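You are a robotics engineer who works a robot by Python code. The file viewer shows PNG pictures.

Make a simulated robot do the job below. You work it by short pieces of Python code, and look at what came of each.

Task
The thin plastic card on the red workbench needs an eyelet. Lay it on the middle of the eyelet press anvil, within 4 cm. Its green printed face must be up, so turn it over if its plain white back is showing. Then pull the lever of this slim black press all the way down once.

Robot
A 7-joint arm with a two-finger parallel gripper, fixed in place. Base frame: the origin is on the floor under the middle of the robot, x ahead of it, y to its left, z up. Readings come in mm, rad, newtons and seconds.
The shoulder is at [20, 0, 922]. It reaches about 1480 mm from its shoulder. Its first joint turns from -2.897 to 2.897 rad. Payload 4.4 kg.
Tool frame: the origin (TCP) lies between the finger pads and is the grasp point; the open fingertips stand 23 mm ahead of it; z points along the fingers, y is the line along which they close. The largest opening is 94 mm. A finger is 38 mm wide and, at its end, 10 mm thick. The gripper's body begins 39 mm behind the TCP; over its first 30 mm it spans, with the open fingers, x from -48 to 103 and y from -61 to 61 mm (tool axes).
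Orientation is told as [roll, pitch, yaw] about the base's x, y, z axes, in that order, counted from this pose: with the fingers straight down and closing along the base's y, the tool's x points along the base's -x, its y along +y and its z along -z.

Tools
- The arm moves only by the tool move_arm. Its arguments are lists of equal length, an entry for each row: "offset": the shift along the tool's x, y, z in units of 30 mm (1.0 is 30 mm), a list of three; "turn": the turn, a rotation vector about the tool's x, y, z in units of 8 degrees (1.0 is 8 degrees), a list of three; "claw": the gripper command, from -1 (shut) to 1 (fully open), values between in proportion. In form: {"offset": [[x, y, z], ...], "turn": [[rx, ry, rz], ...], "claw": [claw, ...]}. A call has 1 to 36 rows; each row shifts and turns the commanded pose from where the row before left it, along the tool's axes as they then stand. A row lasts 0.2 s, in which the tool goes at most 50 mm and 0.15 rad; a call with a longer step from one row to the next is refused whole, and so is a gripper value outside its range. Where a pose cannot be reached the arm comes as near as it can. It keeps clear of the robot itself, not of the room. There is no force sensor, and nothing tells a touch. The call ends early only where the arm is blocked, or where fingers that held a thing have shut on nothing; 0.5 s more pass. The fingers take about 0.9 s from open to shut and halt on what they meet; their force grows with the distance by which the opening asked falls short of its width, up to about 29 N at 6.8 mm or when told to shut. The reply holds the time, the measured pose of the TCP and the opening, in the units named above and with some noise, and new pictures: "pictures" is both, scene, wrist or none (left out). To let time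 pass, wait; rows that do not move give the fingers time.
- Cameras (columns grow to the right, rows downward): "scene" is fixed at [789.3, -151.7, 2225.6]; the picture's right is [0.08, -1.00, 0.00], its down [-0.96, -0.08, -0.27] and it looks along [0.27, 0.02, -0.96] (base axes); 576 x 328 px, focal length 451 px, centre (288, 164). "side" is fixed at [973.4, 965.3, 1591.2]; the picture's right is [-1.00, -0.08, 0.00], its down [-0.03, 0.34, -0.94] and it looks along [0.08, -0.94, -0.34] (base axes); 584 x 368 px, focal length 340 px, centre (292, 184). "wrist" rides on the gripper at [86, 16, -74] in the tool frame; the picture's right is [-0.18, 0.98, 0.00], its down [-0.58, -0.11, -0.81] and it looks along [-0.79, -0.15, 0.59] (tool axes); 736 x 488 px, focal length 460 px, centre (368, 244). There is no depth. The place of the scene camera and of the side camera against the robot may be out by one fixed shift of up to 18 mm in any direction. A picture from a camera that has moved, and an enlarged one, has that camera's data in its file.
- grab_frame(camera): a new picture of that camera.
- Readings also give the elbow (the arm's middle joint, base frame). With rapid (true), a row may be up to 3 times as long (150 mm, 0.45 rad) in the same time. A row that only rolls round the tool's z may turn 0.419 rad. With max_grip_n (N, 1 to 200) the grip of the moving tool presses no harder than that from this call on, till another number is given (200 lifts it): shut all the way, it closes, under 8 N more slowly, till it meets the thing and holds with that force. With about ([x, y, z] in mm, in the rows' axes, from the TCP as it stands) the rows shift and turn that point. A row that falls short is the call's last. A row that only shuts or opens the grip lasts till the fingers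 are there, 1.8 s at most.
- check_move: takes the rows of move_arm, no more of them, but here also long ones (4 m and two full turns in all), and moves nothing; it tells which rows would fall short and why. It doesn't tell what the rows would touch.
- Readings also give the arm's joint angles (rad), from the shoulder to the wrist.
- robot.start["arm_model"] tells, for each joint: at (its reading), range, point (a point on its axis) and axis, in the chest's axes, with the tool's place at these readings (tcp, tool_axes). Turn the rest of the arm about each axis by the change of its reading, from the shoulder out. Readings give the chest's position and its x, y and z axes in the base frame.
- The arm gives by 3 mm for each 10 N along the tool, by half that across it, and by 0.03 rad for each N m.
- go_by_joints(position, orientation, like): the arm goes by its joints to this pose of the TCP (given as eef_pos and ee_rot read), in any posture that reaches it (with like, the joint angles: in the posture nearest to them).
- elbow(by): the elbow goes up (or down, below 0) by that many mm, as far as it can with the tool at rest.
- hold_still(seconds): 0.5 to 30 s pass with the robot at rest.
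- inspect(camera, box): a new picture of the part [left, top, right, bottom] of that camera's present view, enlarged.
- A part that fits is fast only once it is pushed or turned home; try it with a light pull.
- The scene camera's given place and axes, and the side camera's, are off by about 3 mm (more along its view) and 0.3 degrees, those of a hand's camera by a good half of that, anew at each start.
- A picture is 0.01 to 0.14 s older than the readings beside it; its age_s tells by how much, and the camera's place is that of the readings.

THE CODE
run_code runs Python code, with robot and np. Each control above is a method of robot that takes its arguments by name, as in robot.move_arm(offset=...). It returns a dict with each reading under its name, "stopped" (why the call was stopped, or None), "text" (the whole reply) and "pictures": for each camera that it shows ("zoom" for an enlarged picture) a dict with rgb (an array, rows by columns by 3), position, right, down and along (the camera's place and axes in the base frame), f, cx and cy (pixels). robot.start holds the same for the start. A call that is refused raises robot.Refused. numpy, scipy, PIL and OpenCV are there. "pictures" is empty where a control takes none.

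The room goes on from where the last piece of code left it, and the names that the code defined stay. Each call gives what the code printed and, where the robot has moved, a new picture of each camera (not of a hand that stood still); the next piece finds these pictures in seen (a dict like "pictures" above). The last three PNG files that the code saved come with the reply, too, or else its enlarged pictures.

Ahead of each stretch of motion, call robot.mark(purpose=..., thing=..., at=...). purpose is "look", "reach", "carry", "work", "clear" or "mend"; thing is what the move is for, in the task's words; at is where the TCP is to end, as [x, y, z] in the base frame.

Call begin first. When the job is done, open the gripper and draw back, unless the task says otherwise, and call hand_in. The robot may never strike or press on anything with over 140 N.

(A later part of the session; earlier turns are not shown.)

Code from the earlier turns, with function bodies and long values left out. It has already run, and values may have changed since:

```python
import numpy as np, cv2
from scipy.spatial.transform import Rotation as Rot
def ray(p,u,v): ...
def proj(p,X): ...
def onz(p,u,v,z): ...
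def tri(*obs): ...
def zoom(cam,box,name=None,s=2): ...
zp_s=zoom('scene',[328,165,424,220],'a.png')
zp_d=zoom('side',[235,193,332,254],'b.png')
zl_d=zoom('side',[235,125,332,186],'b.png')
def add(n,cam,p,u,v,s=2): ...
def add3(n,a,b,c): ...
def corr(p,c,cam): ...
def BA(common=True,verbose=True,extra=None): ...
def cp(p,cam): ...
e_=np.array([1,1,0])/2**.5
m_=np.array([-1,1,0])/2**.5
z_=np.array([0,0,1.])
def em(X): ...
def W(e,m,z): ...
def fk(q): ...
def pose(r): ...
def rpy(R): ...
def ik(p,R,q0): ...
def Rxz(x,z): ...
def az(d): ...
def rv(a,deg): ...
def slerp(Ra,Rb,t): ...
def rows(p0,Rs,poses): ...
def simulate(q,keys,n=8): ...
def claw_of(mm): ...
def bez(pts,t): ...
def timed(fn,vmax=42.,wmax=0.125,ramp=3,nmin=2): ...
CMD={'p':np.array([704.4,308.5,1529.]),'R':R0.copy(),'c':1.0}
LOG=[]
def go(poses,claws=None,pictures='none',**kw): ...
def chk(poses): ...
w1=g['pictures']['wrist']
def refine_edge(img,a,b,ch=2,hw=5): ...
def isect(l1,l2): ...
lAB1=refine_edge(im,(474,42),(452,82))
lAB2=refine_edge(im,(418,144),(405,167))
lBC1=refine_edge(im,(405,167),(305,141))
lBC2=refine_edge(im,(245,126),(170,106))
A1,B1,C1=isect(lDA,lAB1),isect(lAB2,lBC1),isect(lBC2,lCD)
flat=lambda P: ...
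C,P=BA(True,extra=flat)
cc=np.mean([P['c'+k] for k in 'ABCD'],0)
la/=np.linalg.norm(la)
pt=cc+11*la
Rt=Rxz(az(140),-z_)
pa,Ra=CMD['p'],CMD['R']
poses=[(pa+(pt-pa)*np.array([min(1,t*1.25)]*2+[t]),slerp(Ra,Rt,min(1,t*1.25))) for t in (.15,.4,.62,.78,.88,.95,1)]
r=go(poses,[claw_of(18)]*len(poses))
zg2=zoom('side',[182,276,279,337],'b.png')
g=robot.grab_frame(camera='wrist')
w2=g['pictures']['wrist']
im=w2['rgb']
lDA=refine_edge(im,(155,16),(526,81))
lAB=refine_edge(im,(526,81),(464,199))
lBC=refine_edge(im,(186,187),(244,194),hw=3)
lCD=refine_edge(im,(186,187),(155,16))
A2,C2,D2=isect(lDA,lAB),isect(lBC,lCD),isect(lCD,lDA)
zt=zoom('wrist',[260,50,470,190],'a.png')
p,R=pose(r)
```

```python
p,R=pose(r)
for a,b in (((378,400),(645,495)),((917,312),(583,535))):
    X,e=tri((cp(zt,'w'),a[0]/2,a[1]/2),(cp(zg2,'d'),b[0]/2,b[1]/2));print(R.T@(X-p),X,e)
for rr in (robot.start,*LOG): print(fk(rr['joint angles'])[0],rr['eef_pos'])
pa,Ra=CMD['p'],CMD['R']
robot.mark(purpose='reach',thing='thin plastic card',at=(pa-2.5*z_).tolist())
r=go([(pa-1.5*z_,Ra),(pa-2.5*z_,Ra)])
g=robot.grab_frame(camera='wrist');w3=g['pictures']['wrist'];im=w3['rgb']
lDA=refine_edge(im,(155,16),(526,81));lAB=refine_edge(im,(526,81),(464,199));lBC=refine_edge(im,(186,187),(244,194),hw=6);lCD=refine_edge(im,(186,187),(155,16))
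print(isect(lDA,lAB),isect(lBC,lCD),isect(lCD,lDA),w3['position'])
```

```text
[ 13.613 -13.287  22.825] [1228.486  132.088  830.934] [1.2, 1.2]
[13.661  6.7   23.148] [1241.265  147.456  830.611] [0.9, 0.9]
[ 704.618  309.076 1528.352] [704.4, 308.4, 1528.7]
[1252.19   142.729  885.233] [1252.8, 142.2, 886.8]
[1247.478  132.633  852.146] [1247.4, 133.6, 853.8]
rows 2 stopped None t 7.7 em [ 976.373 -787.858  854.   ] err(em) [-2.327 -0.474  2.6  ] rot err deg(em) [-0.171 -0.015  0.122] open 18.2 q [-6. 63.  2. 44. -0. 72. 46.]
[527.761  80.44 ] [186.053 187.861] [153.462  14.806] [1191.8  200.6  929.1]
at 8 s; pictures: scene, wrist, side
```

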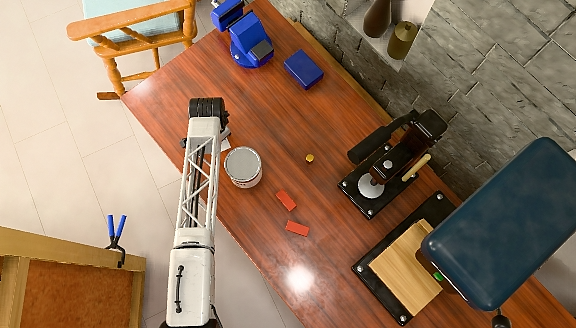

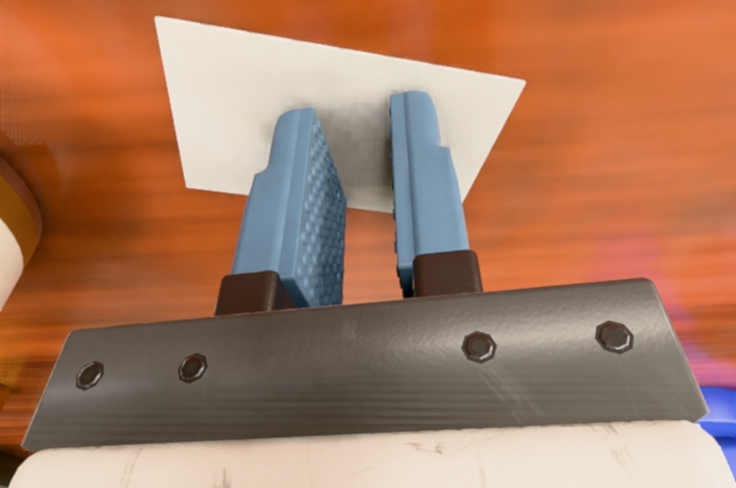

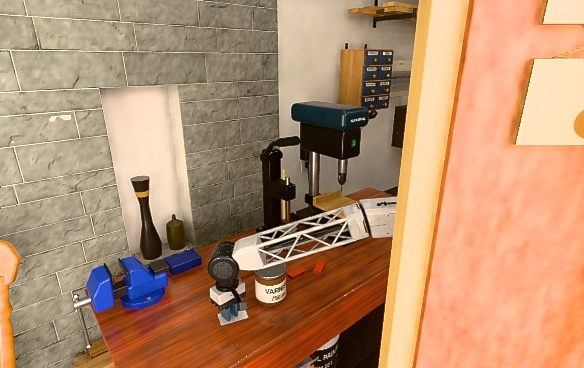

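```python
pa,Ra=CMD['p'],CMD['R']
dth=-45-np.degrees(np.arctan2(la[1],la[0]));print(dth)
pd=W(962,-676,pa[2]);Rd=rv(z_,dth)@Ra
poses,tt=timed(lambda t:(pa+(pd-pa)*t,slerp(Ra,Rd,t)),vmax=14,wmax=0.09)
t=chk(poses)
if 'would fall short' not in t:
    robot.mark(purpose='work',thing='thin plastic card',at=pd.tolist())
    r=go(poses)
    zg2=zoom('side',[200,300,308,368],'b.png')
```

```text
-73.6989394541169
17 every row is in reach
rows 17 stopped None t 11.5 em [ 956.928 -676.065  853.8  ] err(em) [-5.072 -0.065  2.4  ] rot err deg(em) [-0.32  -0.125  0.081] open 17.6 q [-10.  52.   4.  61.  -0.  62. 124.]
at 12 s; pictures: scene, wrist, side, b.png
```

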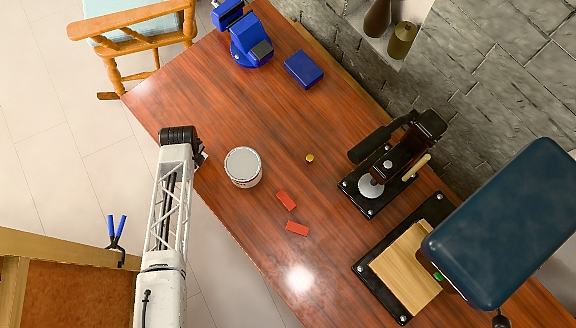

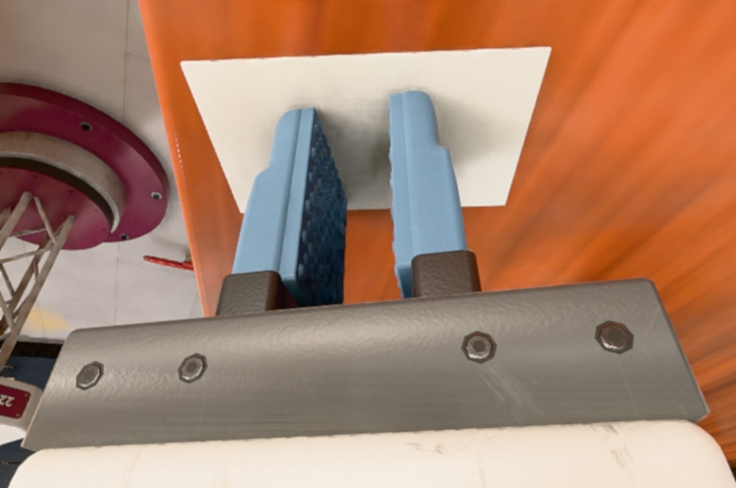

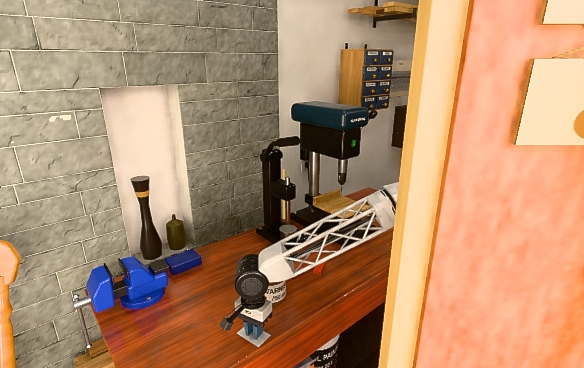

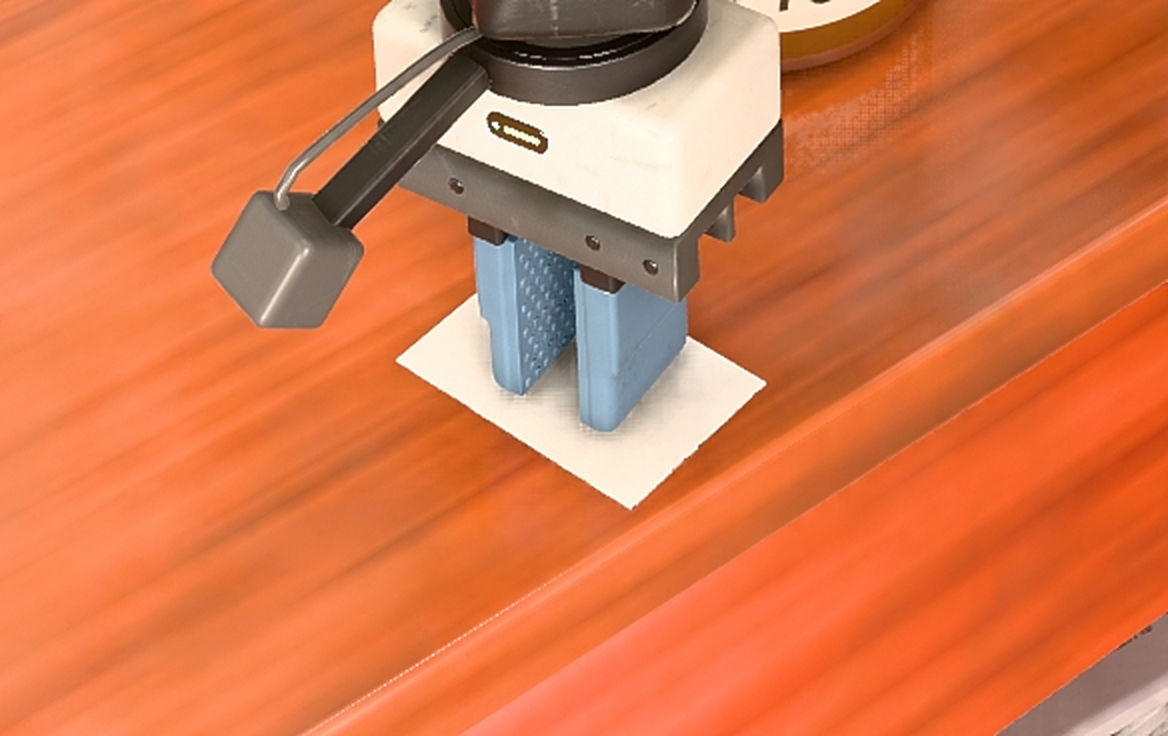

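```python
w4=robot.grab_frame(camera='wrist')['pictures']['wrist']
for z in (831,833):
    Q={k:em(onz(cp(w4,'w'),*x,z)) for k,x in dict(A=(551,47),B=(505,206),D=(180,62),e1=(139,0),e2=(178,170),e3=(204,305)).items()};print(Q)
    print(np.linalg.norm(Q['A']-Q['D']),np.linalg.norm(Q['A']-Q['B']),(Q['B']+Q['D'])/2)
print({k:em(onz(cp(zg2,'d'),x[0]/2,x[1]/2,833)) for k,x in dict(A=(397,360),C=(767,383),D=(633,509),e1=(308,733),e2=(1160,207)).items()})
```

```text
{'A': array([ 995.981, -710.432,  831.   ]), 'B': array([ 942.358, -723.317,  831.   ]), 'D': array([ 976.626, -626.927,  831.   ]), 'e1': array([ 989.898, -620.496,  831.   ]), 'e2': array([ 939.993, -621.48 ,  831.   ]), 'e3': array([ 856.23 , -620.979,  831.   ])}
85.71907668458825 55.14910419385872 [ 959.492 -675.122  831.   ]
{'A': array([ 996.986, -709.372,  833.   ]), 'B': array([ 944.457, -721.994,  833.   ]), 'D': array([ 978.025, -627.571,  833.   ]), 'e1': array([ 991.027, -621.272,  833.   ]), 'e2': array([ 942.14 , -622.235,  833.   ]), 'e3': array([ 860.087, -621.745,  833.   ])}
83.96974271479864 54.02363475226912 [ 961.241 -674.782  833.   ]
{'A': array([ 996.515, -713.999,  833.   ]), 'C': array([ 924.877, -642.217,  833.   ]), 'D': array([ 977.112, -630.19 ,  833.   ]), 'e1': array([1076.161, -624.62 ,  833.   ]), 'e2': array([ 799.169, -622.621,  833.   ])}
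at 12 s; pictures: none, as the robot has not moved
```

```python
pa,Ra=CMD['p'],CMD['R']
pd=pa+38*m_-4*e_;Rd=rv(z_,-15)@Ra
poses,tt=timed(lambda t:(pa+(pd-pa)*t,slerp(Ra,Rd,t)),vmax=8,wmax=0.06,ramp=2)
robot.mark(purpose='work',thing='thin plastic card',at=pd.tolist())
r=go(poses)
zg2=zoom('side',[200,300,308,368],'b.png')
```

```text
rows 7 stopped None t 13.3 em [ 952.897 -638.517  854.   ] err(em) [-5.103 -0.517  2.6  ] rot err deg(em) [-0.228 -0.025  0.07 ] open 17.6 q [-11.  50.   5.  65.  -0.  60. 140.]
at 13 s; pictures: scene, wrist, side, b.png
```

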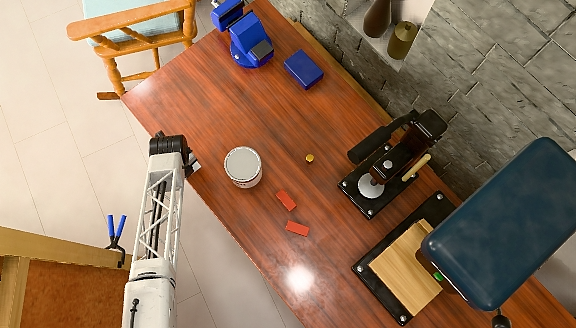

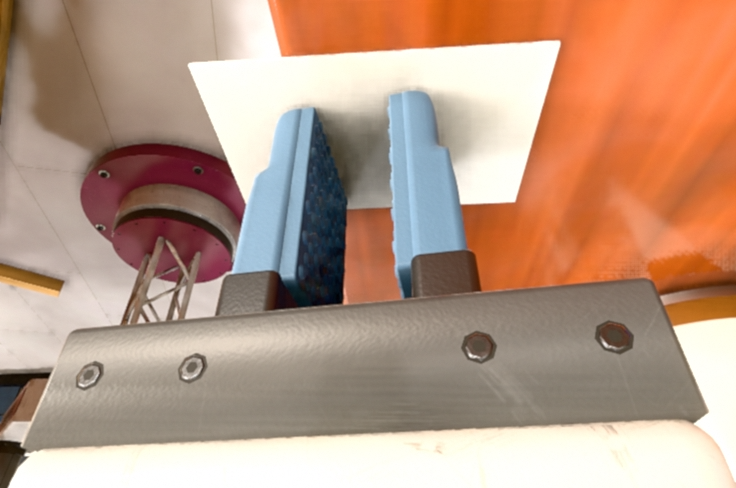

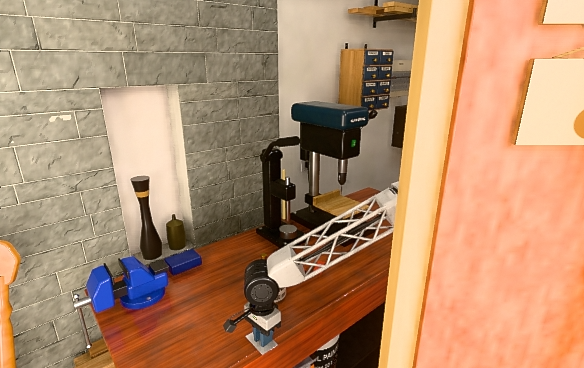

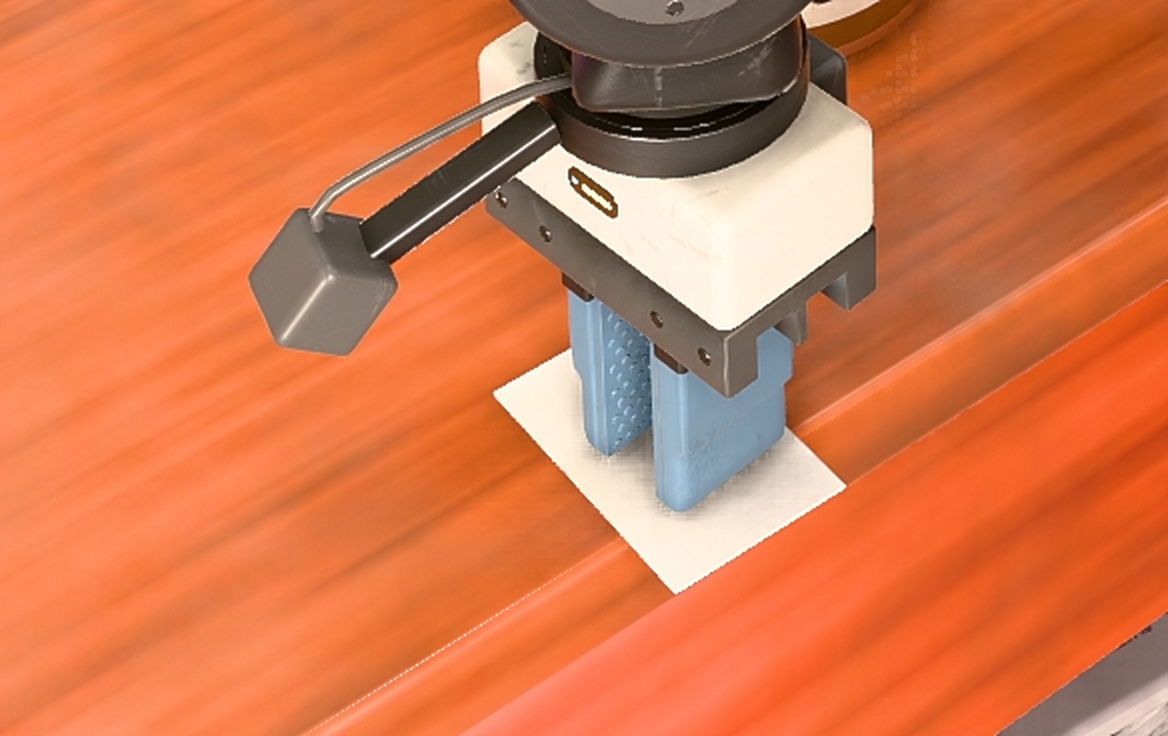

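```python
w5=robot.grab_frame(camera='wrist')['pictures']['wrist']
Q={k:em(onz(cp(w5,'w'),*x,832)) for k,x in dict(A=(560,41),B=(515,202),D=(189,63),e1=(268,0),e2=(280,55)).items()};print(Q,(Q['B']+Q['D'])/2)
print({k:em(onz(cp(zg2,'d'),x[0]/2,x[1]/2,833)) for k,x in dict(A=(493,392),C=(847,486),D=(677,594)).items()})
import itertools
def boxpts(lo,hi,n=5): return np.array(list(itertools.product(*[np.linspace(a,b,n) for a,b in zip(lo,hi)])))
def hand(op): return np.vstack([boxpts((-19,op/2,-39),(19,op/2+12,23)),boxpts((-19,-op/2-12,-39),(19,-op/2,23)),boxpts((-32,-61,-95),(32,61,-39)),boxpts((-48,-20,-100),(-30,20,-55),3),boxpts((65,-5,-110),(118,42,-55),3),boxpts((-40,-40,-125),(40,40,-95),3)])
def sdbox(X,lo,hi):
    d=np.maximum(np.array(lo)-X,X-np.array(hi));return np.linalg.norm(np.maximum(d,0),axis=1)+np.minimum(d.max(1),0)
def sdcyl(X,c,rad,z0,z1):
    d=np.c_[np.linalg.norm(X[:,:2]-c,axis=1)-rad,np.maximum(z0-X[:,2],X[:,2]-z1)];return np.linalg.norm(np.maximum(d,0),axis=1)+np.minimum(d.max(1),0)
EM=np.array([e_,m_,z_]).T
OB={'bench':lambda X:sdbox(X@EM,(-300,-1250,0),(1298,-622,832)),'tin':lambda X:sdcyl(X,P['tin'][:2],56,830,945),'wall':lambda X:sdbox(X,(0,555,0),(885,700,2400)),'drill':lambda X:sdbox(X@EM,(150,-1200,830),(392,-830,1450))}
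def clear(poses,q,op,extra={},held=None):
    q=np.array(q);best={};qs=[]
    for i,(p,R) in enumerate(poses):
        q=ik(p,R,q);qs.append(q);J=fk(q)[2]
        H=hand(op) if held is None else np.vstack([hand(op),held])
        X=p+H@R.T
        ax=np.cross(J[5]-J[4],R[:,2]);ax/=np.linalg.norm(ax)
        S=np.vstack([J[5]+ax*35,J[5]-ax*35,np.linspace(J[5],J[4],10),J[3]]);rad=np.r_[58,58,np.linspace(55,70,10),80]
        for k,f in {**OB,**extra}.items():
            for part,d in (('hand',f(X).min()),('arm',(f(S)-rad).min())):
                if d<best.get((k,part),(1e9,))[0]: best[(k,part)]=(round(float(d)),i)
    print({k:v for k,v in best.items() if v[0]<150});qs=np.degrees(qs);print(qs.min(0).round(),qs.max(0).round())
    return q
qa=np.array(r['joint angles']);p,R=pose(r)
pa=p.copy();pa[2]=CMD['p'][2];Ra=slerp(CMD['R'],R,0.7)
ppre=W(957,-548,832);Rpin=Rxz(-e_,-m_)
qb=ik(ppre,Rpin,np.radians([-25,44,20,75,-106,77,51]));print(np.degrees(qb))
Ea=Ra@fk(qa)[1].T
def sm(t,a,b): u=np.clip((t-a)/(b-a),0,1);return u*u*(3-2*u)
def fn(t):
    s=sm(t,0.03,0.97);Rq=fk(qa+(qb-qa)*s)[1]
    return bez([pa,pa+[0,0,110],ppre+90*m_+20*z_,ppre],t),slerp(Ea,Rpin@fk(qb)[1].T,s)@Rq
poses,tt=timed(fn,vmax=25,wmax=0.135)
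clear(poses[1:],qa,30,{'card':lambda X:sdbox(X@EM,(928,-685,831),(986,-596,833))})
for pp,RR in poses: print(em(pp).round(),em(RR[:,2]).round(2),em(RR[:,0]).round(2),OB['bench'](pp+hand(30)@RR.T).min().round())
CMD.update(p=pa,R=Ra);chk(poses)
```

```text
{'A': array([ 982.347, -681.2  ,  832.   ]), 'B': array([ 928.854, -680.906,  832.   ]), 'D': array([ 983.549, -597.633,  832.   ]), 'e1': array([ 996.081, -619.268,  832.   ]), 'e2': array([ 983.876, -618.902,  832.   ])} [ 956.201 -639.27   832.   ]
{'A': array([ 982.9 , -687.39,  833.  ]), 'C': array([ 930.282, -600.321,  833.   ]), 'D': array([ 984.241, -600.698,  833.   ])}
[ -24.263   44.084   19.875   74.847 -105.895   76.516   50.689]
{('bench', 'hand'): (16, 0), ('tin', 'hand'): (80, 0), ('tin', 'arm'): (92, 0), ('wall', 'arm'): (62, 23), ('card', 'hand'): (14, 0)}
[ -26.   47.    4.   65. -106.   61.   52.] [-12.  49.  10.  82.  -1.  77. 140.]
[ 953. -638.  857.] [ 0. -0. -1.] [0.99 0.11 0.  ] 2.0
[ 953. -636.  871.] [-0.01 -0.01 -1.  ] [ 0.99  0.12 -0.01] 16.0
[ 953. -629.  886.] [-0.05 -0.04 -1.  ] [ 0.98  0.21 -0.06] 30.0
[ 953. -622.  893.] [-0.11 -0.09 -0.99] [ 0.94  0.32 -0.13] 36.0
[ 953. -615.  897.] [-0.16 -0.13 -0.98] [ 0.89  0.41 -0.2 ] 39.0
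[ 954. -608.  899.] [-0.2  -0.18 -0.96] [ 0.83  0.5  -0.27] 40.0
[ 954. -602.  900.] [-0.24 -0.24 -0.94] [ 0.75  0.57 -0.34] 41.0
[ 954. -595.  900.] [-0.28 -0.29 -0.91] [ 0.66  0.64 -0.4 ] 41.0
[ 954. -589.  899.] [-0.32 -0.34 -0.88] [ 0.55  0.69 -0.47] 43.0
[ 954. -583.  898.] [-0.34 -0.4  -0.85] [ 0.44  0.73 -0.52] 45.0
[ 954. -577.  897.] [-0.37 -0.45 -0.81] [ 0.32  0.76 -0.57] 47.0
[ 955. -572.  895.] [-0.38 -0.51 -0.77] [ 0.2   0.77 -0.61] 49.0
[ 955. -566.  893.] [-0.39 -0.56 -0.73] [ 0.07  0.77 -0.63] 51.0
[ 955. -561.  891.] [-0.4  -0.62 -0.68] [-0.06  0.76 -0.65] 53.0
[ 955. -556.  889.] [-0.4  -0.67 -0.63] [-0.18  0.73 -0.66] 55.0
[ 955. -551.  886.] [-0.39 -0.72 -0.58] [-0.31  0.69 -0.65] 56.0
[ 955. -546.  883.] [-0.38 -0.77 -0.52] [-0.43  0.64 -0.63] 58.0
[ 956. -541.  879.] [-0.36 -0.81 -0.47] [-0.54  0.59 -0.6 ] 60.0
[ 956. -537.  876.] [-0.33 -0.85 -0.41] [-0.64  0.52 -0.56] 63.0
[ 956. -533.  872.] [-0.3  -0.89 -0.35] [-0.73  0.45 -0.51] 66.0
[ 956. -529.  868.] [-0.26 -0.92 -0.29] [-0.81  0.37 -0.44] 69.0
[ 956. -526.  863.] [-0.22 -0.95 -0.23] [-0.88  0.3  -0.37] 72.0
[ 956. -524.  858.] [-0.17 -0.97 -0.17] [-0.93  0.22 -0.29] 74.0
[ 957. -523.  853.] [-0.12 -0.99 -0.11] [-0.97  0.14 -0.2 ] 75.0
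[ 957. -524.  846.] [-0.06 -1.   -0.06] [-0.99  0.07 -0.1 ] 74.0
[ 957. -531.  838.] [-0.01 -1.   -0.01] [-1.    0.01 -0.02] 67.0
[ 957. -543.  833.] [ 0. -1.  0.] [-1.  0.  0.] 56.0
[ 957. -548.  832.] [ 0. -1.  0.] [-1.  0.  0.] 51.0
28 every row is in reach
at 13 s; pictures: scene, wrist, side
```

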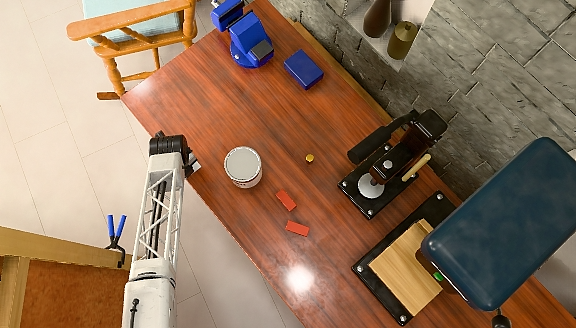

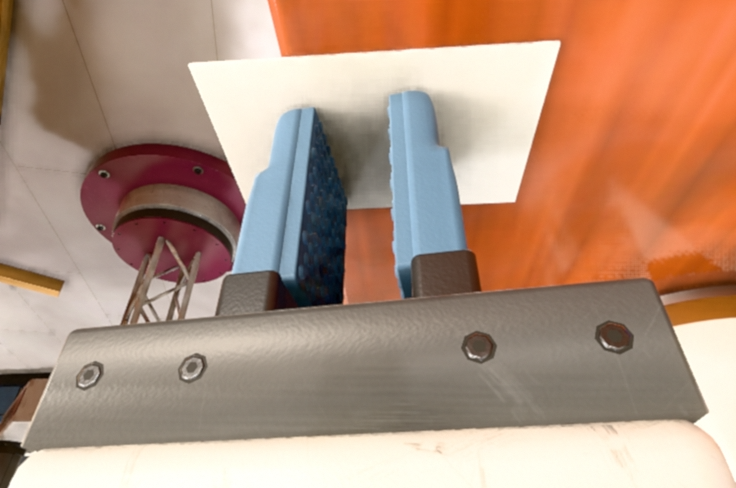

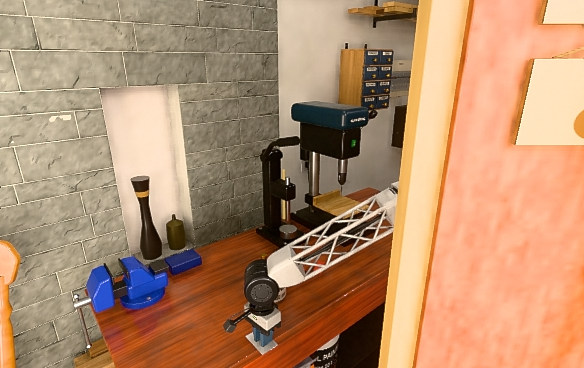

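```python
ppre=W(956.5,-558,832);qb=ik(ppre,Rpin,qb)
pa2=pa+13*z_
def fn(t):
    s=sm(t,0.0,0.97);Rq=fk(qa+(qb-qa)*s)[1]
    return bez([pa2,pa2+[0,0,75],ppre+60*m_+25*z_,ppre],t),slerp(Ea,Rpin@fk(qb)[1].T,s)@Rq
poses,tt=timed(fn,vmax=25,wmax=0.135,ramp=2)
poses=[(pa+5*z_,Ra),(pa2,Ra)]+poses
clear(poses[3:],qa,30,{'card':lambda X:sdbox(X@EM,(928,-685,831),(986,-596,833))})
t=chk(poses)
if 'would fall short' not in t:
    robot.mark(purpose='reach',thing='thin plastic card',at=ppre.tolist())
    r=go(poses,np.interp(np.arange(len(poses)),[5,8],[claw_of(18),claw_of(30)]))
    zg2=zoom('side',[220,290,344,368],'b.png')
    zs2=zoom('scene',[130,140,250,208],'a.png')
```

```text
{('bench', 'hand'): (29, 0), ('tin', 'hand'): (89, 0), ('tin', 'arm'): (112, 0), ('wall', 'arm'): (81, 22), ('card', 'hand'): (20, 11)}
[ -25.   48.    4.   65. -107.   63.   52.] [-12.  49.  10.  81.  -4.  77. 137.]
28 every row is in reach
rows 28 stopped None t 19.4 em [ 957.493 -558.826  829.9  ] err(em) [ 0.993 -0.826 -2.1  ] rot err deg(em) [ 0.16  -0.114  0.207] open 30.1 q [ -24.   48.   13.   79. -107.   76.   52.]
at 19 s; pictures: scene, wrist, side, b.png, a.png
```

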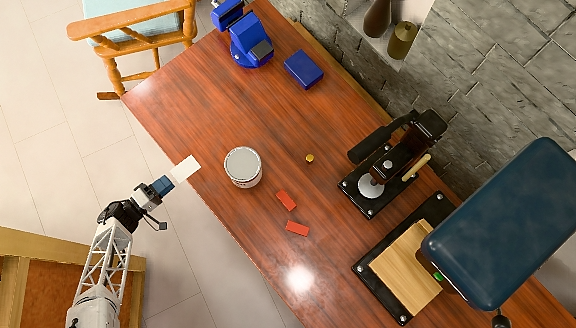

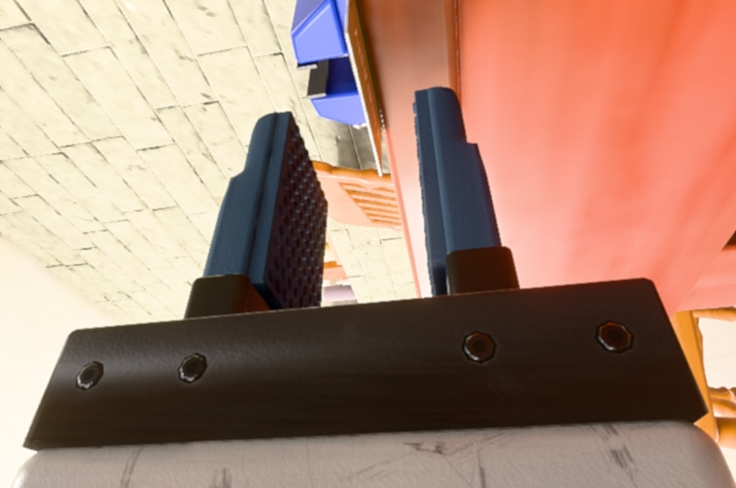

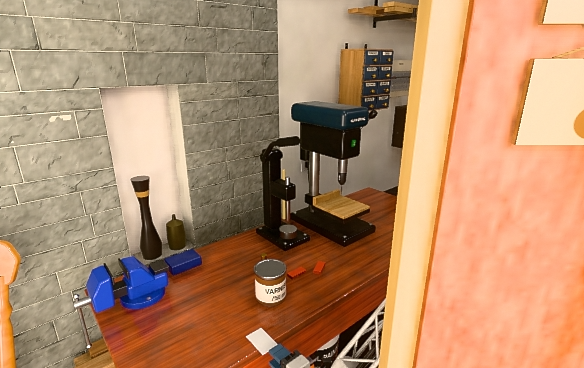

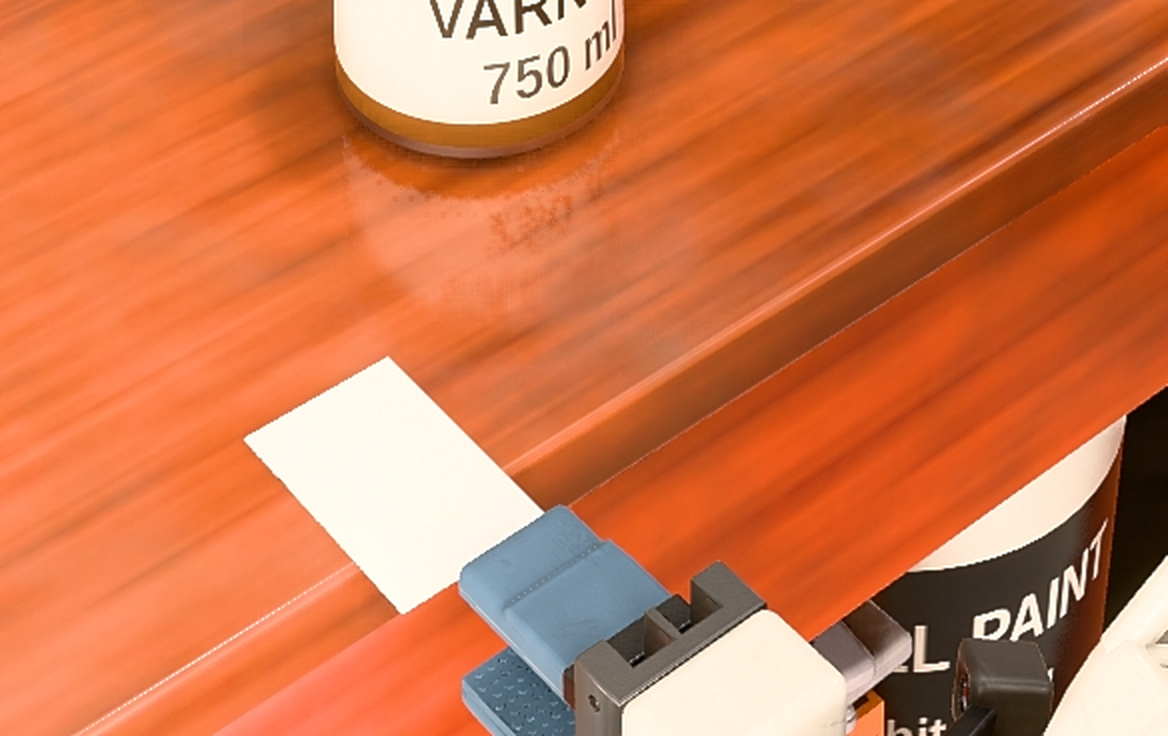

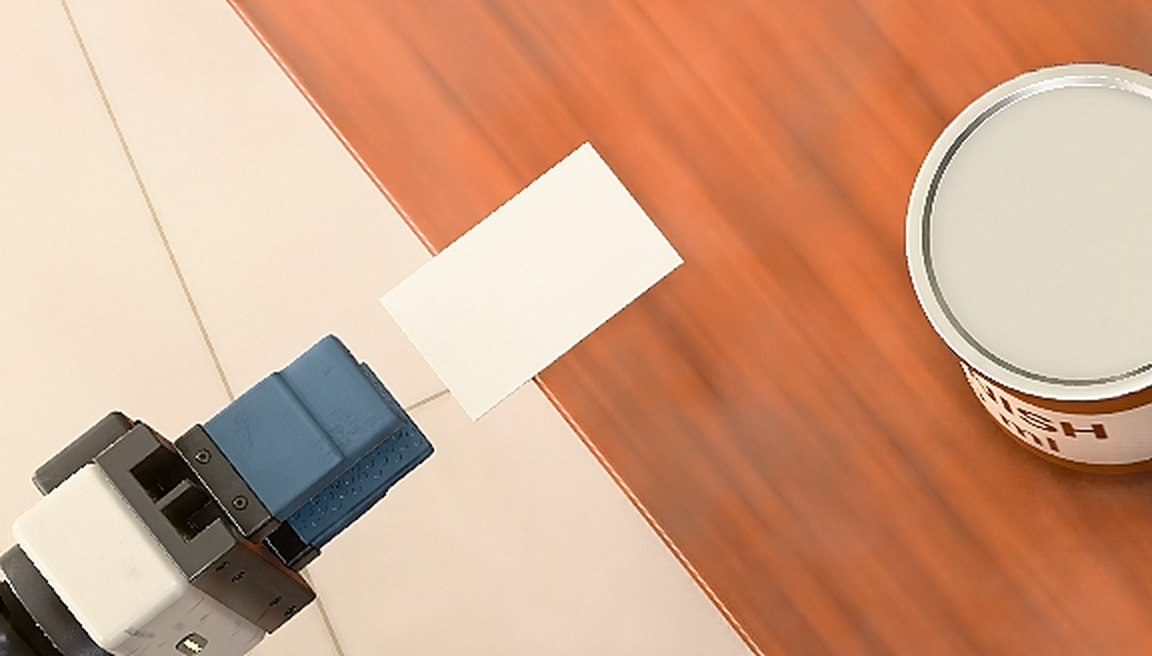

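```python
zw=zoom('wrist',[230,0,510,186],'a.png')
p,R=pose(r)
Q={k:em(onz(cp(zs2,'s'),x[0]/2,x[1]/2,833)) for k,x in dict(A=(588,142),B=(684,262),C=(474,421),D=(379,301),e1=(434,257),e2=(532,379)).items()};print(Q)
print('lower tip',em(onz(cp(zs2,'s'),434/2,451/2,815)))
```

```text
{'A': array([ 982.664, -685.625,  833.   ]), 'B': array([ 928.678, -684.85 ,  833.   ]), 'C': array([ 930.305, -599.23 ,  833.   ]), 'D': array([ 983.547, -599.586,  833.   ]), 'e1': array([ 983.916, -622.503,  833.   ]), 'e2': array([ 929.338, -622.317,  833.   ])}
lower tip [ 936.799 -582.221  815.   ]
at 19 s; pictures: a.png
```

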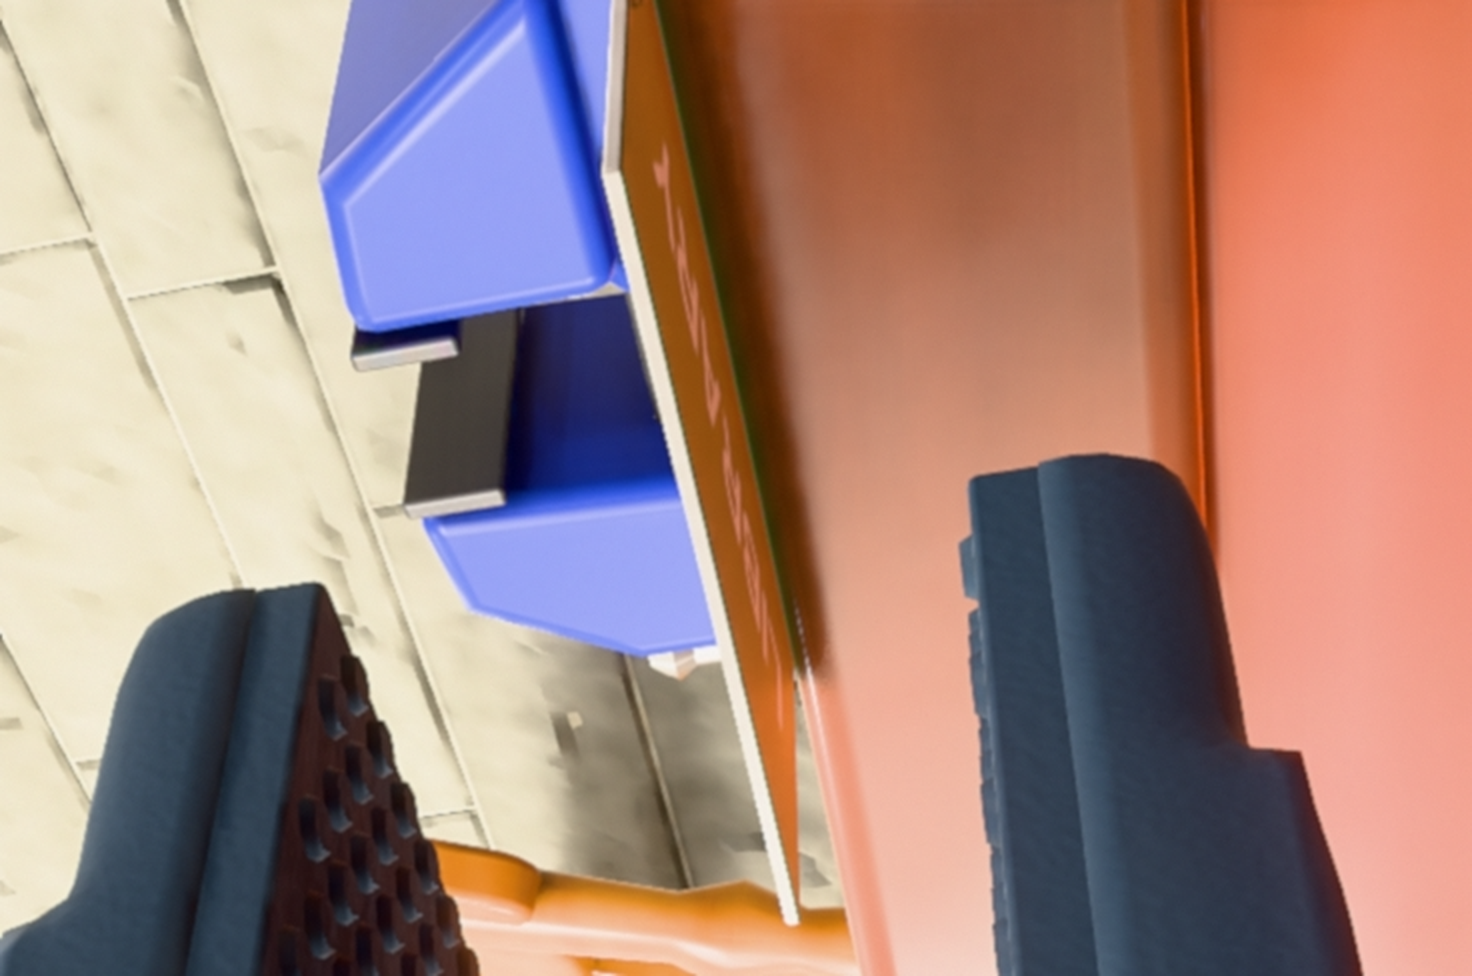

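```python
def toolray(pic,u,v,p,R):
    o,d=ray(pic,u,v);return R.T@(o-p),R.T@d
def onplane(o,d,ax,val): return o+d*(val-o[ax])/d[ax]
for pic in (zw,cp(zw,'w')):
    print('pads',[onplane(*toolray(pic,u/2,v/2,p,R),0,17.5) for u,v in ((320,584),(971,478))])
    print('card',onplane(*toolray(pic,306,86,p,R),0,27.3),onplane(*toolray(pic,396,461,p,R),0,-26.5))
```

```text
pads [array([ 17.5  , -16.372,  21.611]), array([17.5  , 15.427, 21.905])]
card [27.3   -0.028 36.446] [-26.5    -0.095  38.571]
pads [array([ 17.5  , -18.025,  22.321]), array([17.5  , 14.12 , 22.635])]
card [27.3   -1.546 37.5  ] [-26.5    -1.574  38.945]
at 19 s; pictures: none, as the robot has not moved
```

```python
p,R=pose(r);CMD.update(p=p,R=slerp(CMD['R'],R,0.6))
pa,Ra=CMD['p'],CMD['R']
pg=pa-33*m_-0.8*e_+0.2*z_
poses=[(pa+(pg-pa)*t,slerp(Ra,Rpin,t)) for t in (.15,.45,.75,.93,1)]
robot.mark(purpose='reach',thing='thin plastic card',at=pg.tolist())
r=go(poses+[poses[-1]],[claw_of(30)]*3+[claw_of(24),claw_of(18),-1])
zg2=zoom('side',[220,290,344,368],'b.png')
zs2=zoom('scene',[130,140,250,208],'a.png')
```

```text
rows 6 stopped None t 21.1 em [ 957.14  -591.707  831.8  ] err(em) [0.446 0.12  1.7  ] rot err deg(em) [-0.184  0.172  0.149] open 0.0 q [ -22.   49.   12.   77. -108.   75.   51.]
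at 21 s; pictures: scene, wrist, side, b.png, a.png
```

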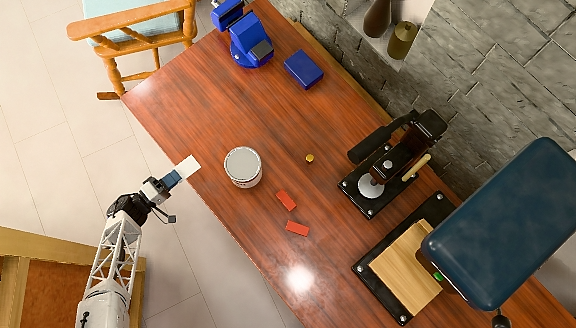

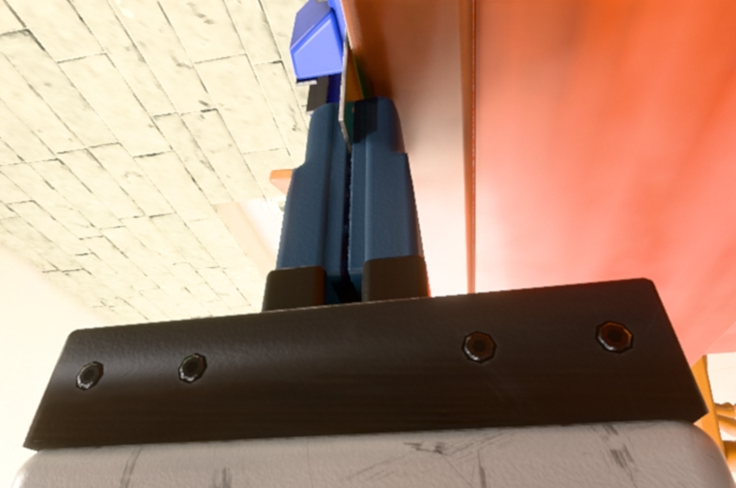

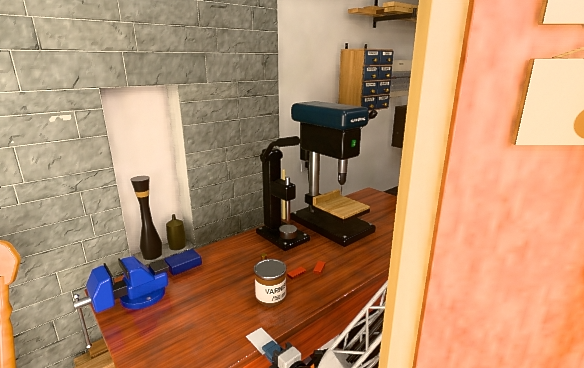

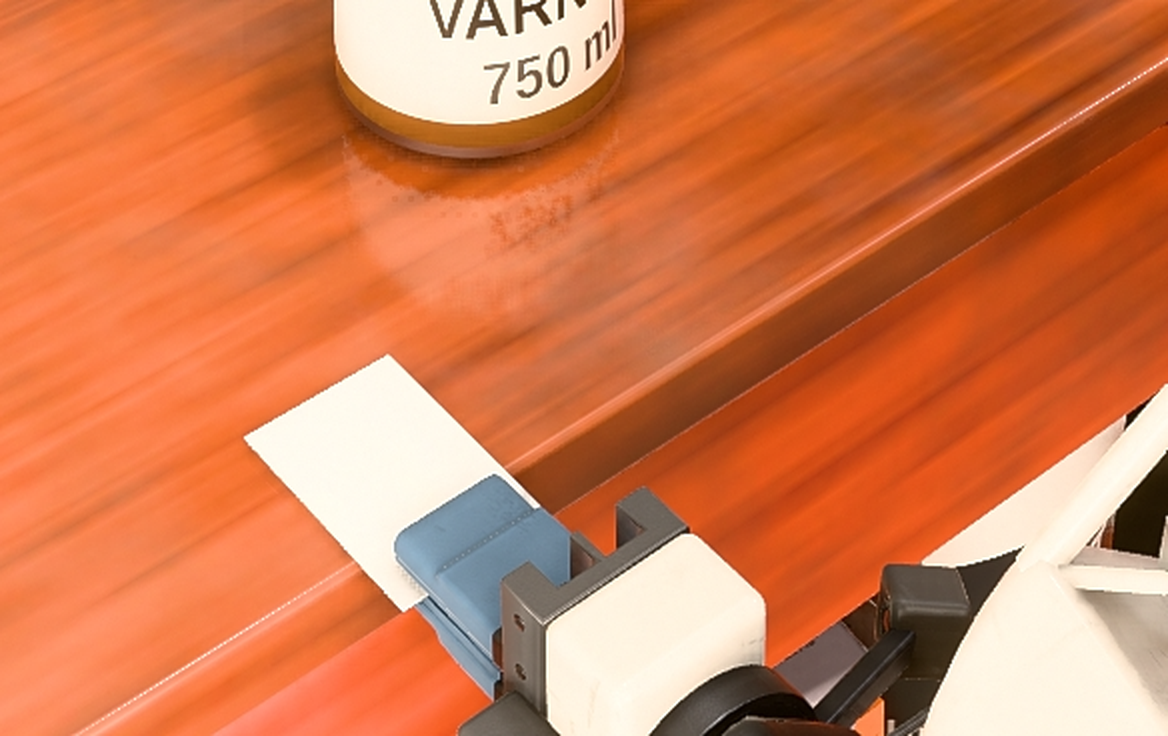

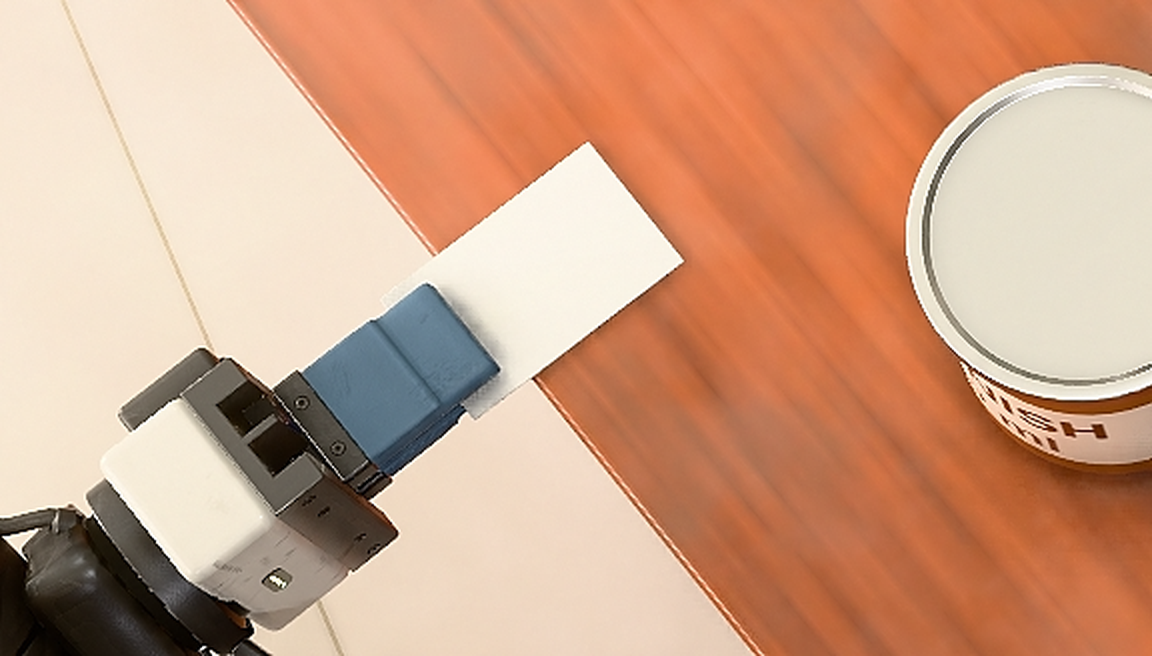

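```python
an=em(P['anvil']);print(an)
print('rim',[np.linalg.norm(onz(cp(zp_s,'s'),u/2,v/2,an[2])-P['anvil']).round(1) for u,v in ((364,240),(677,255),(535,398),(470,99))])
print('ram bottom',[em(x) if i==0 else x for i,x in enumerate(tri((cp(zp_s,'s'),553/2,206/2),(cp(zp_d,'d'),638/2,329/2)))])
print('plate corner',[em(x) if i==0 else x for i,x in enumerate(tri((cp(zp_s,'s'),120/2,233/2),(cp(zp_d,'d'),603/2,660/2)))])
print('head bottom corner',[em(x) if i==0 else x for i,x in enumerate(tri((cp(zp_s,'s'),493/2,80/2),(cp(zp_d,'d'),620/2,100/2)))])
print('head top corner',[em(x) if i==0 else x for i,x in enumerate(tri((cp(zp_s,'s'),697/2,175/2),(cp(zl_d,'d'),727/2,720/2)))])
OB.update({'red':lambda X:sdbox(X@EM,(544,-838,830),(708,-758,845)),'brass':lambda X:sdcyl(X,P['brass'][:2],13,830,873),'plate':lambda X:sdbox(X@EM,(458,-1185,830),(604,-976,864)),
'anvil':lambda X:sdcyl(X,P['anvil'][:2],40,830,890),'ram':lambda X:sdcyl(X,P['anvil'][:2],11,930,1131),'head':lambda X:sdbox(X@EM,(503,-1110,1028),(559,-1012,1100)),'column':lambda X:sdbox(X@EM,(497,-1175,830),(565,-1100,1260))})
held=boxpts((-27,-.4,7.5),(27,.4,93.5),7)
qa=np.array(r['joint angles']);p,R=pose(r);CMD.update(p=(p+CMD['p'])/2,R=slerp(CMD['R'],R,0.5))
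pa,Ra=CMD['p'],CMD['R']
tl=np.radians(11);zpl=-m_*np.cos(tl)-z_*np.sin(tl);Rpl=Rxz(e_,zpl)
ppl=W(an[0],an[1]+40+2+23*np.cos(tl),890+93.5*np.sin(tl));print(em(ppl))
pp=ppl+25*m_+12*z_
def fn(t):
    s=sm(t,0.04,0.8)
    return bez([pa,pa+130*z_,W(640,-590,1020),W(an[0],-760,975),pp],t),rv(e_,11*sm(t,0.1,0.7))@slerp(Ra,Rpin,s)@rv([0,0,1],-180*s)
print(em(fn(1)[1][:,2]),em(fn(1)[1][:,0]),em(fn(.42)[1][:,0]),Rot.from_matrix(fn(1)[1].T@Rpl).magnitude())
poses,tt=timed(fn,vmax=32,wmax=0.146,ramp=2)
q=clear(poses[4:],qa,0,held=held)
for x,RR in poses: print(em(x).round(),em(RR[:,0]).round(2),OB['bench'](x+np.vstack([hand(0),held])@RR.T).min().round())
chk(poses)
clear([(ppl,Rpl)],q,42)
```

```text
[  530.143 -1040.392   891.415]
rim [np.float64(40.0), np.float64(39.1), np.float64(39.3), np.float64(39.9)]
ram bottom [array([  530.227, -1041.115,   931.966]), [0.1, 0.1]]
plate corner [array([ 602.279, -973.847,  852.864]), [0.1, 0.1]]
head bottom corner [array([  554.829, -1019.988,  1035.226]), [0.2, 0.2]]
head top corner [array([  506.09 , -1019.918,  1096.95 ]), [0.3, 0.3]]
[ 530.143 -975.814  907.841]
[ 0.    -0.982 -0.191] [ 1. -0. -0.] [ 0.001 -0.105  0.995] 2.0671035675558817e-16
{('bench', 'hand'): (35, 26), ('bench', 'arm'): (47, 26), ('tin', 'hand'): (18, 6), ('tin', 'arm'): (146, 26), ('drill', 'hand'): (90, 25), ('drill', 'arm'): (63, 26), ('red', 'hand'): (34, 26), ('red', 'arm'): (44, 26), ('brass', 'hand'): (99, 26), ('plate', 'hand'): (38, 26), ('anvil', 'hand'): (12, 26), ('ram', 'hand'): (24, 25), ('head', 'hand'): (97, 26), ('column', 'hand'): (57, 26)}
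[ -20.   28.    5.   87. -132.   48. -120.] [  11.   40.   11.  109. -108.   73.   27.]
[ 956. -592.  842.] [-1. -0.  0.] 7.0
[ 947. -592.  867.] [-1.   -0.    0.02] 24.0
[ 928. -593.  892.] [-0.99 -0.    0.13] 46.0
[ 908. -595.  909.] [-0.96 -0.    0.27] 61.0
[ 889. -597.  921.] [-0.91 -0.01  0.4 ] 68.0
[ 872. -600.  931.] [-0.85 -0.02  0.53] 70.0
[ 855. -603.  939.] [-0.76 -0.02  0.65] 73.0
[ 838. -607.  946.] [-0.66 -0.04  0.75] 77.0
[ 822. -611.  952.] [-0.55 -0.05  0.83] 82.0
[ 806. -615.  957.] [-0.42 -0.06  0.9 ] 88.0
[ 790. -620.  961.] [-0.29 -0.08  0.95] 95.0
[ 774. -625.  965.] [-0.15 -0.09  0.98] 98.0
[ 758. -631.  968.] [-0.01 -0.1   0.99] 100.0
[ 743. -637.  971.] [ 0.14 -0.11  0.98] 102.0
[ 727. -644.  973.] [ 0.28 -0.12  0.95] 102.0
[ 712. -652.  975.] [ 0.41 -0.12  0.9 ] 96.0
[ 696. -660.  977.] [ 0.54 -0.12  0.83] 92.0
[ 681. -670.  978.] [ 0.65 -0.12  0.75] 88.0
[ 665. -680.  978.] [ 0.75 -0.11  0.65] 86.0
[ 649. -693.  978.] [ 0.84 -0.09  0.53] 85.0
[ 632. -707.  977.] [ 0.91 -0.08  0.41] 84.0
[ 614. -724.  975.] [ 0.96 -0.05  0.28] 84.0
[ 595. -747.  971.] [ 0.99 -0.03  0.14] 83.0
[ 577. -773.  966.] [ 1.   -0.01  0.05] 81.0
[ 562. -800.  960.] [ 1. -0.  0.] 76.0
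[ 550. -828.  954.] [ 1. -0. -0.] 69.0
[ 541. -858.  946.] [ 1. -0. -0.] 62.0
[ 535. -887.  938.] [ 1. -0. -0.] 53.0
[ 531. -918.  929.] [ 1. -0. -0.] 45.0
[ 530. -942.  922.] [ 1. -0. -0.] 38.0
[ 530. -951.  920.] [ 1. -0. -0.] 35.0
31 every row is in reach
{('bench', 'hand'): (23, 0), ('bench', 'arm'): (35, 0), ('tin', 'hand'): (135, 0), ('tin', 'arm'): (146, 0), ('drill', 'hand'): (90, 0), ('drill', 'arm'): (54, 0), ('red', 'hand'): (39, 0), ('red', 'arm'): (33, 0), ('brass', 'hand'): (80, 0), ('plate', 'hand'): (7, 0), ('plate', 'arm'): (129, 0), ('anvil', 'hand'): (6, 0), ('anvil', 'arm'): (148, 0), ('ram', 'hand'): (25, 0), ('head', 'hand'): (82, 0), ('column', 'hand'): (95, 0)}
[  12.   41.    4.   94. -133.   47. -119.] [  12.   41.    4.   94. -133.   47. -119.]
at 21 s; pictures: scene, wrist, side
```

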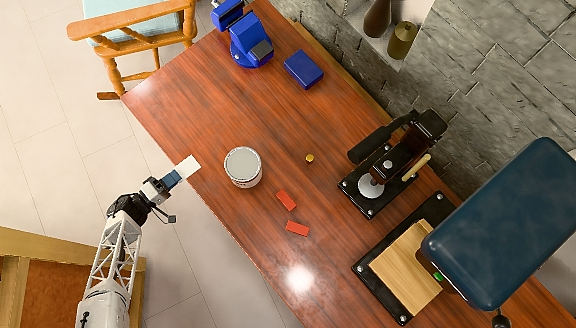

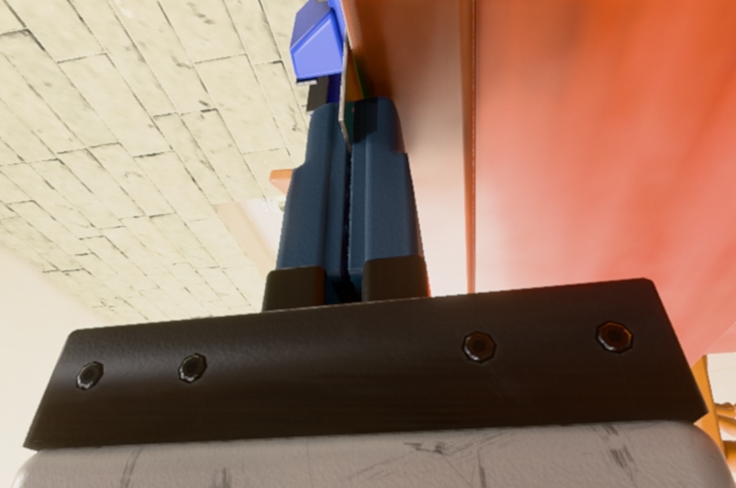

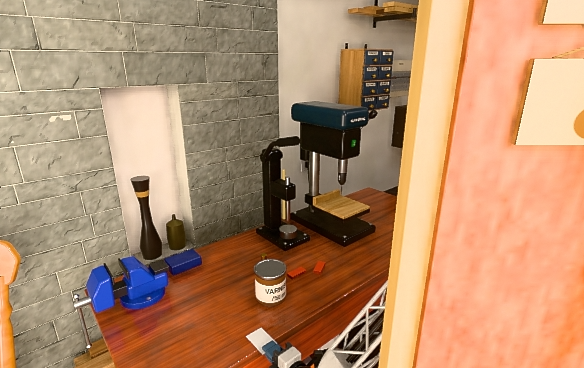

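```python
pp=ppl+28*m_+15*z_
def fn(t):
    s=sm(t,0.04,0.8)
    return bez([pa,pa+170*z_+25*m_,W(650,-570,1020),W(an[0],-760,975),pp],t),rv(e_,11*sm(t,0.15,0.75))@slerp(Ra,Rpin,s)@rv([0,0,1],-180*s)
poses,tt=timed(fn,vmax=32,wmax=0.146,ramp=3)
q=clear(poses[4:],qa,0,held=held)
t=chk(poses)
if 'would fall short' not in t:
    robot.mark(purpose='carry',thing='thin plastic card',at=ppl.tolist())
    r=go(poses)
    zg2=zoom('side',[250,200,374,278],'b.png')
    zs2=zoom('scene',[300,160,420,228],'a.png')
```

```text
{('bench', 'hand'): (38, 28), ('bench', 'arm'): (50, 28), ('tin', 'hand'): (32, 7), ('tin', 'arm'): (147, 28), ('wall', 'arm'): (133, 0), ('drill', 'hand'): (90, 27), ('drill', 'arm'): (65, 28), ('red', 'hand'): (36, 28), ('red', 'arm'): (47, 28), ('brass', 'hand'): (102, 28), ('plate', 'hand'): (41, 28), ('anvil', 'hand'): (15, 28), ('ram', 'hand'): (22, 26), ('head', 'hand'): (98, 28), ('column', 'hand'): (60, 28)}
[ -21.   27.    5.   85. -132.   48. -120.] [  11.   40.   11.  109. -108.   74.   34.]
33 every row is in reach
rows 33 stopped None t 28.1 em [ 529.906 -948.372  926.2  ] err(em) [-0.237 -0.557  3.359] rot err deg(em) [ 0.046 -0.057 -0.218] open 0.0 q [  11.   39.    4.   97. -131.   48. -120.]
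at 28 s; pictures: scene, wrist, side, b.png, a.png
```

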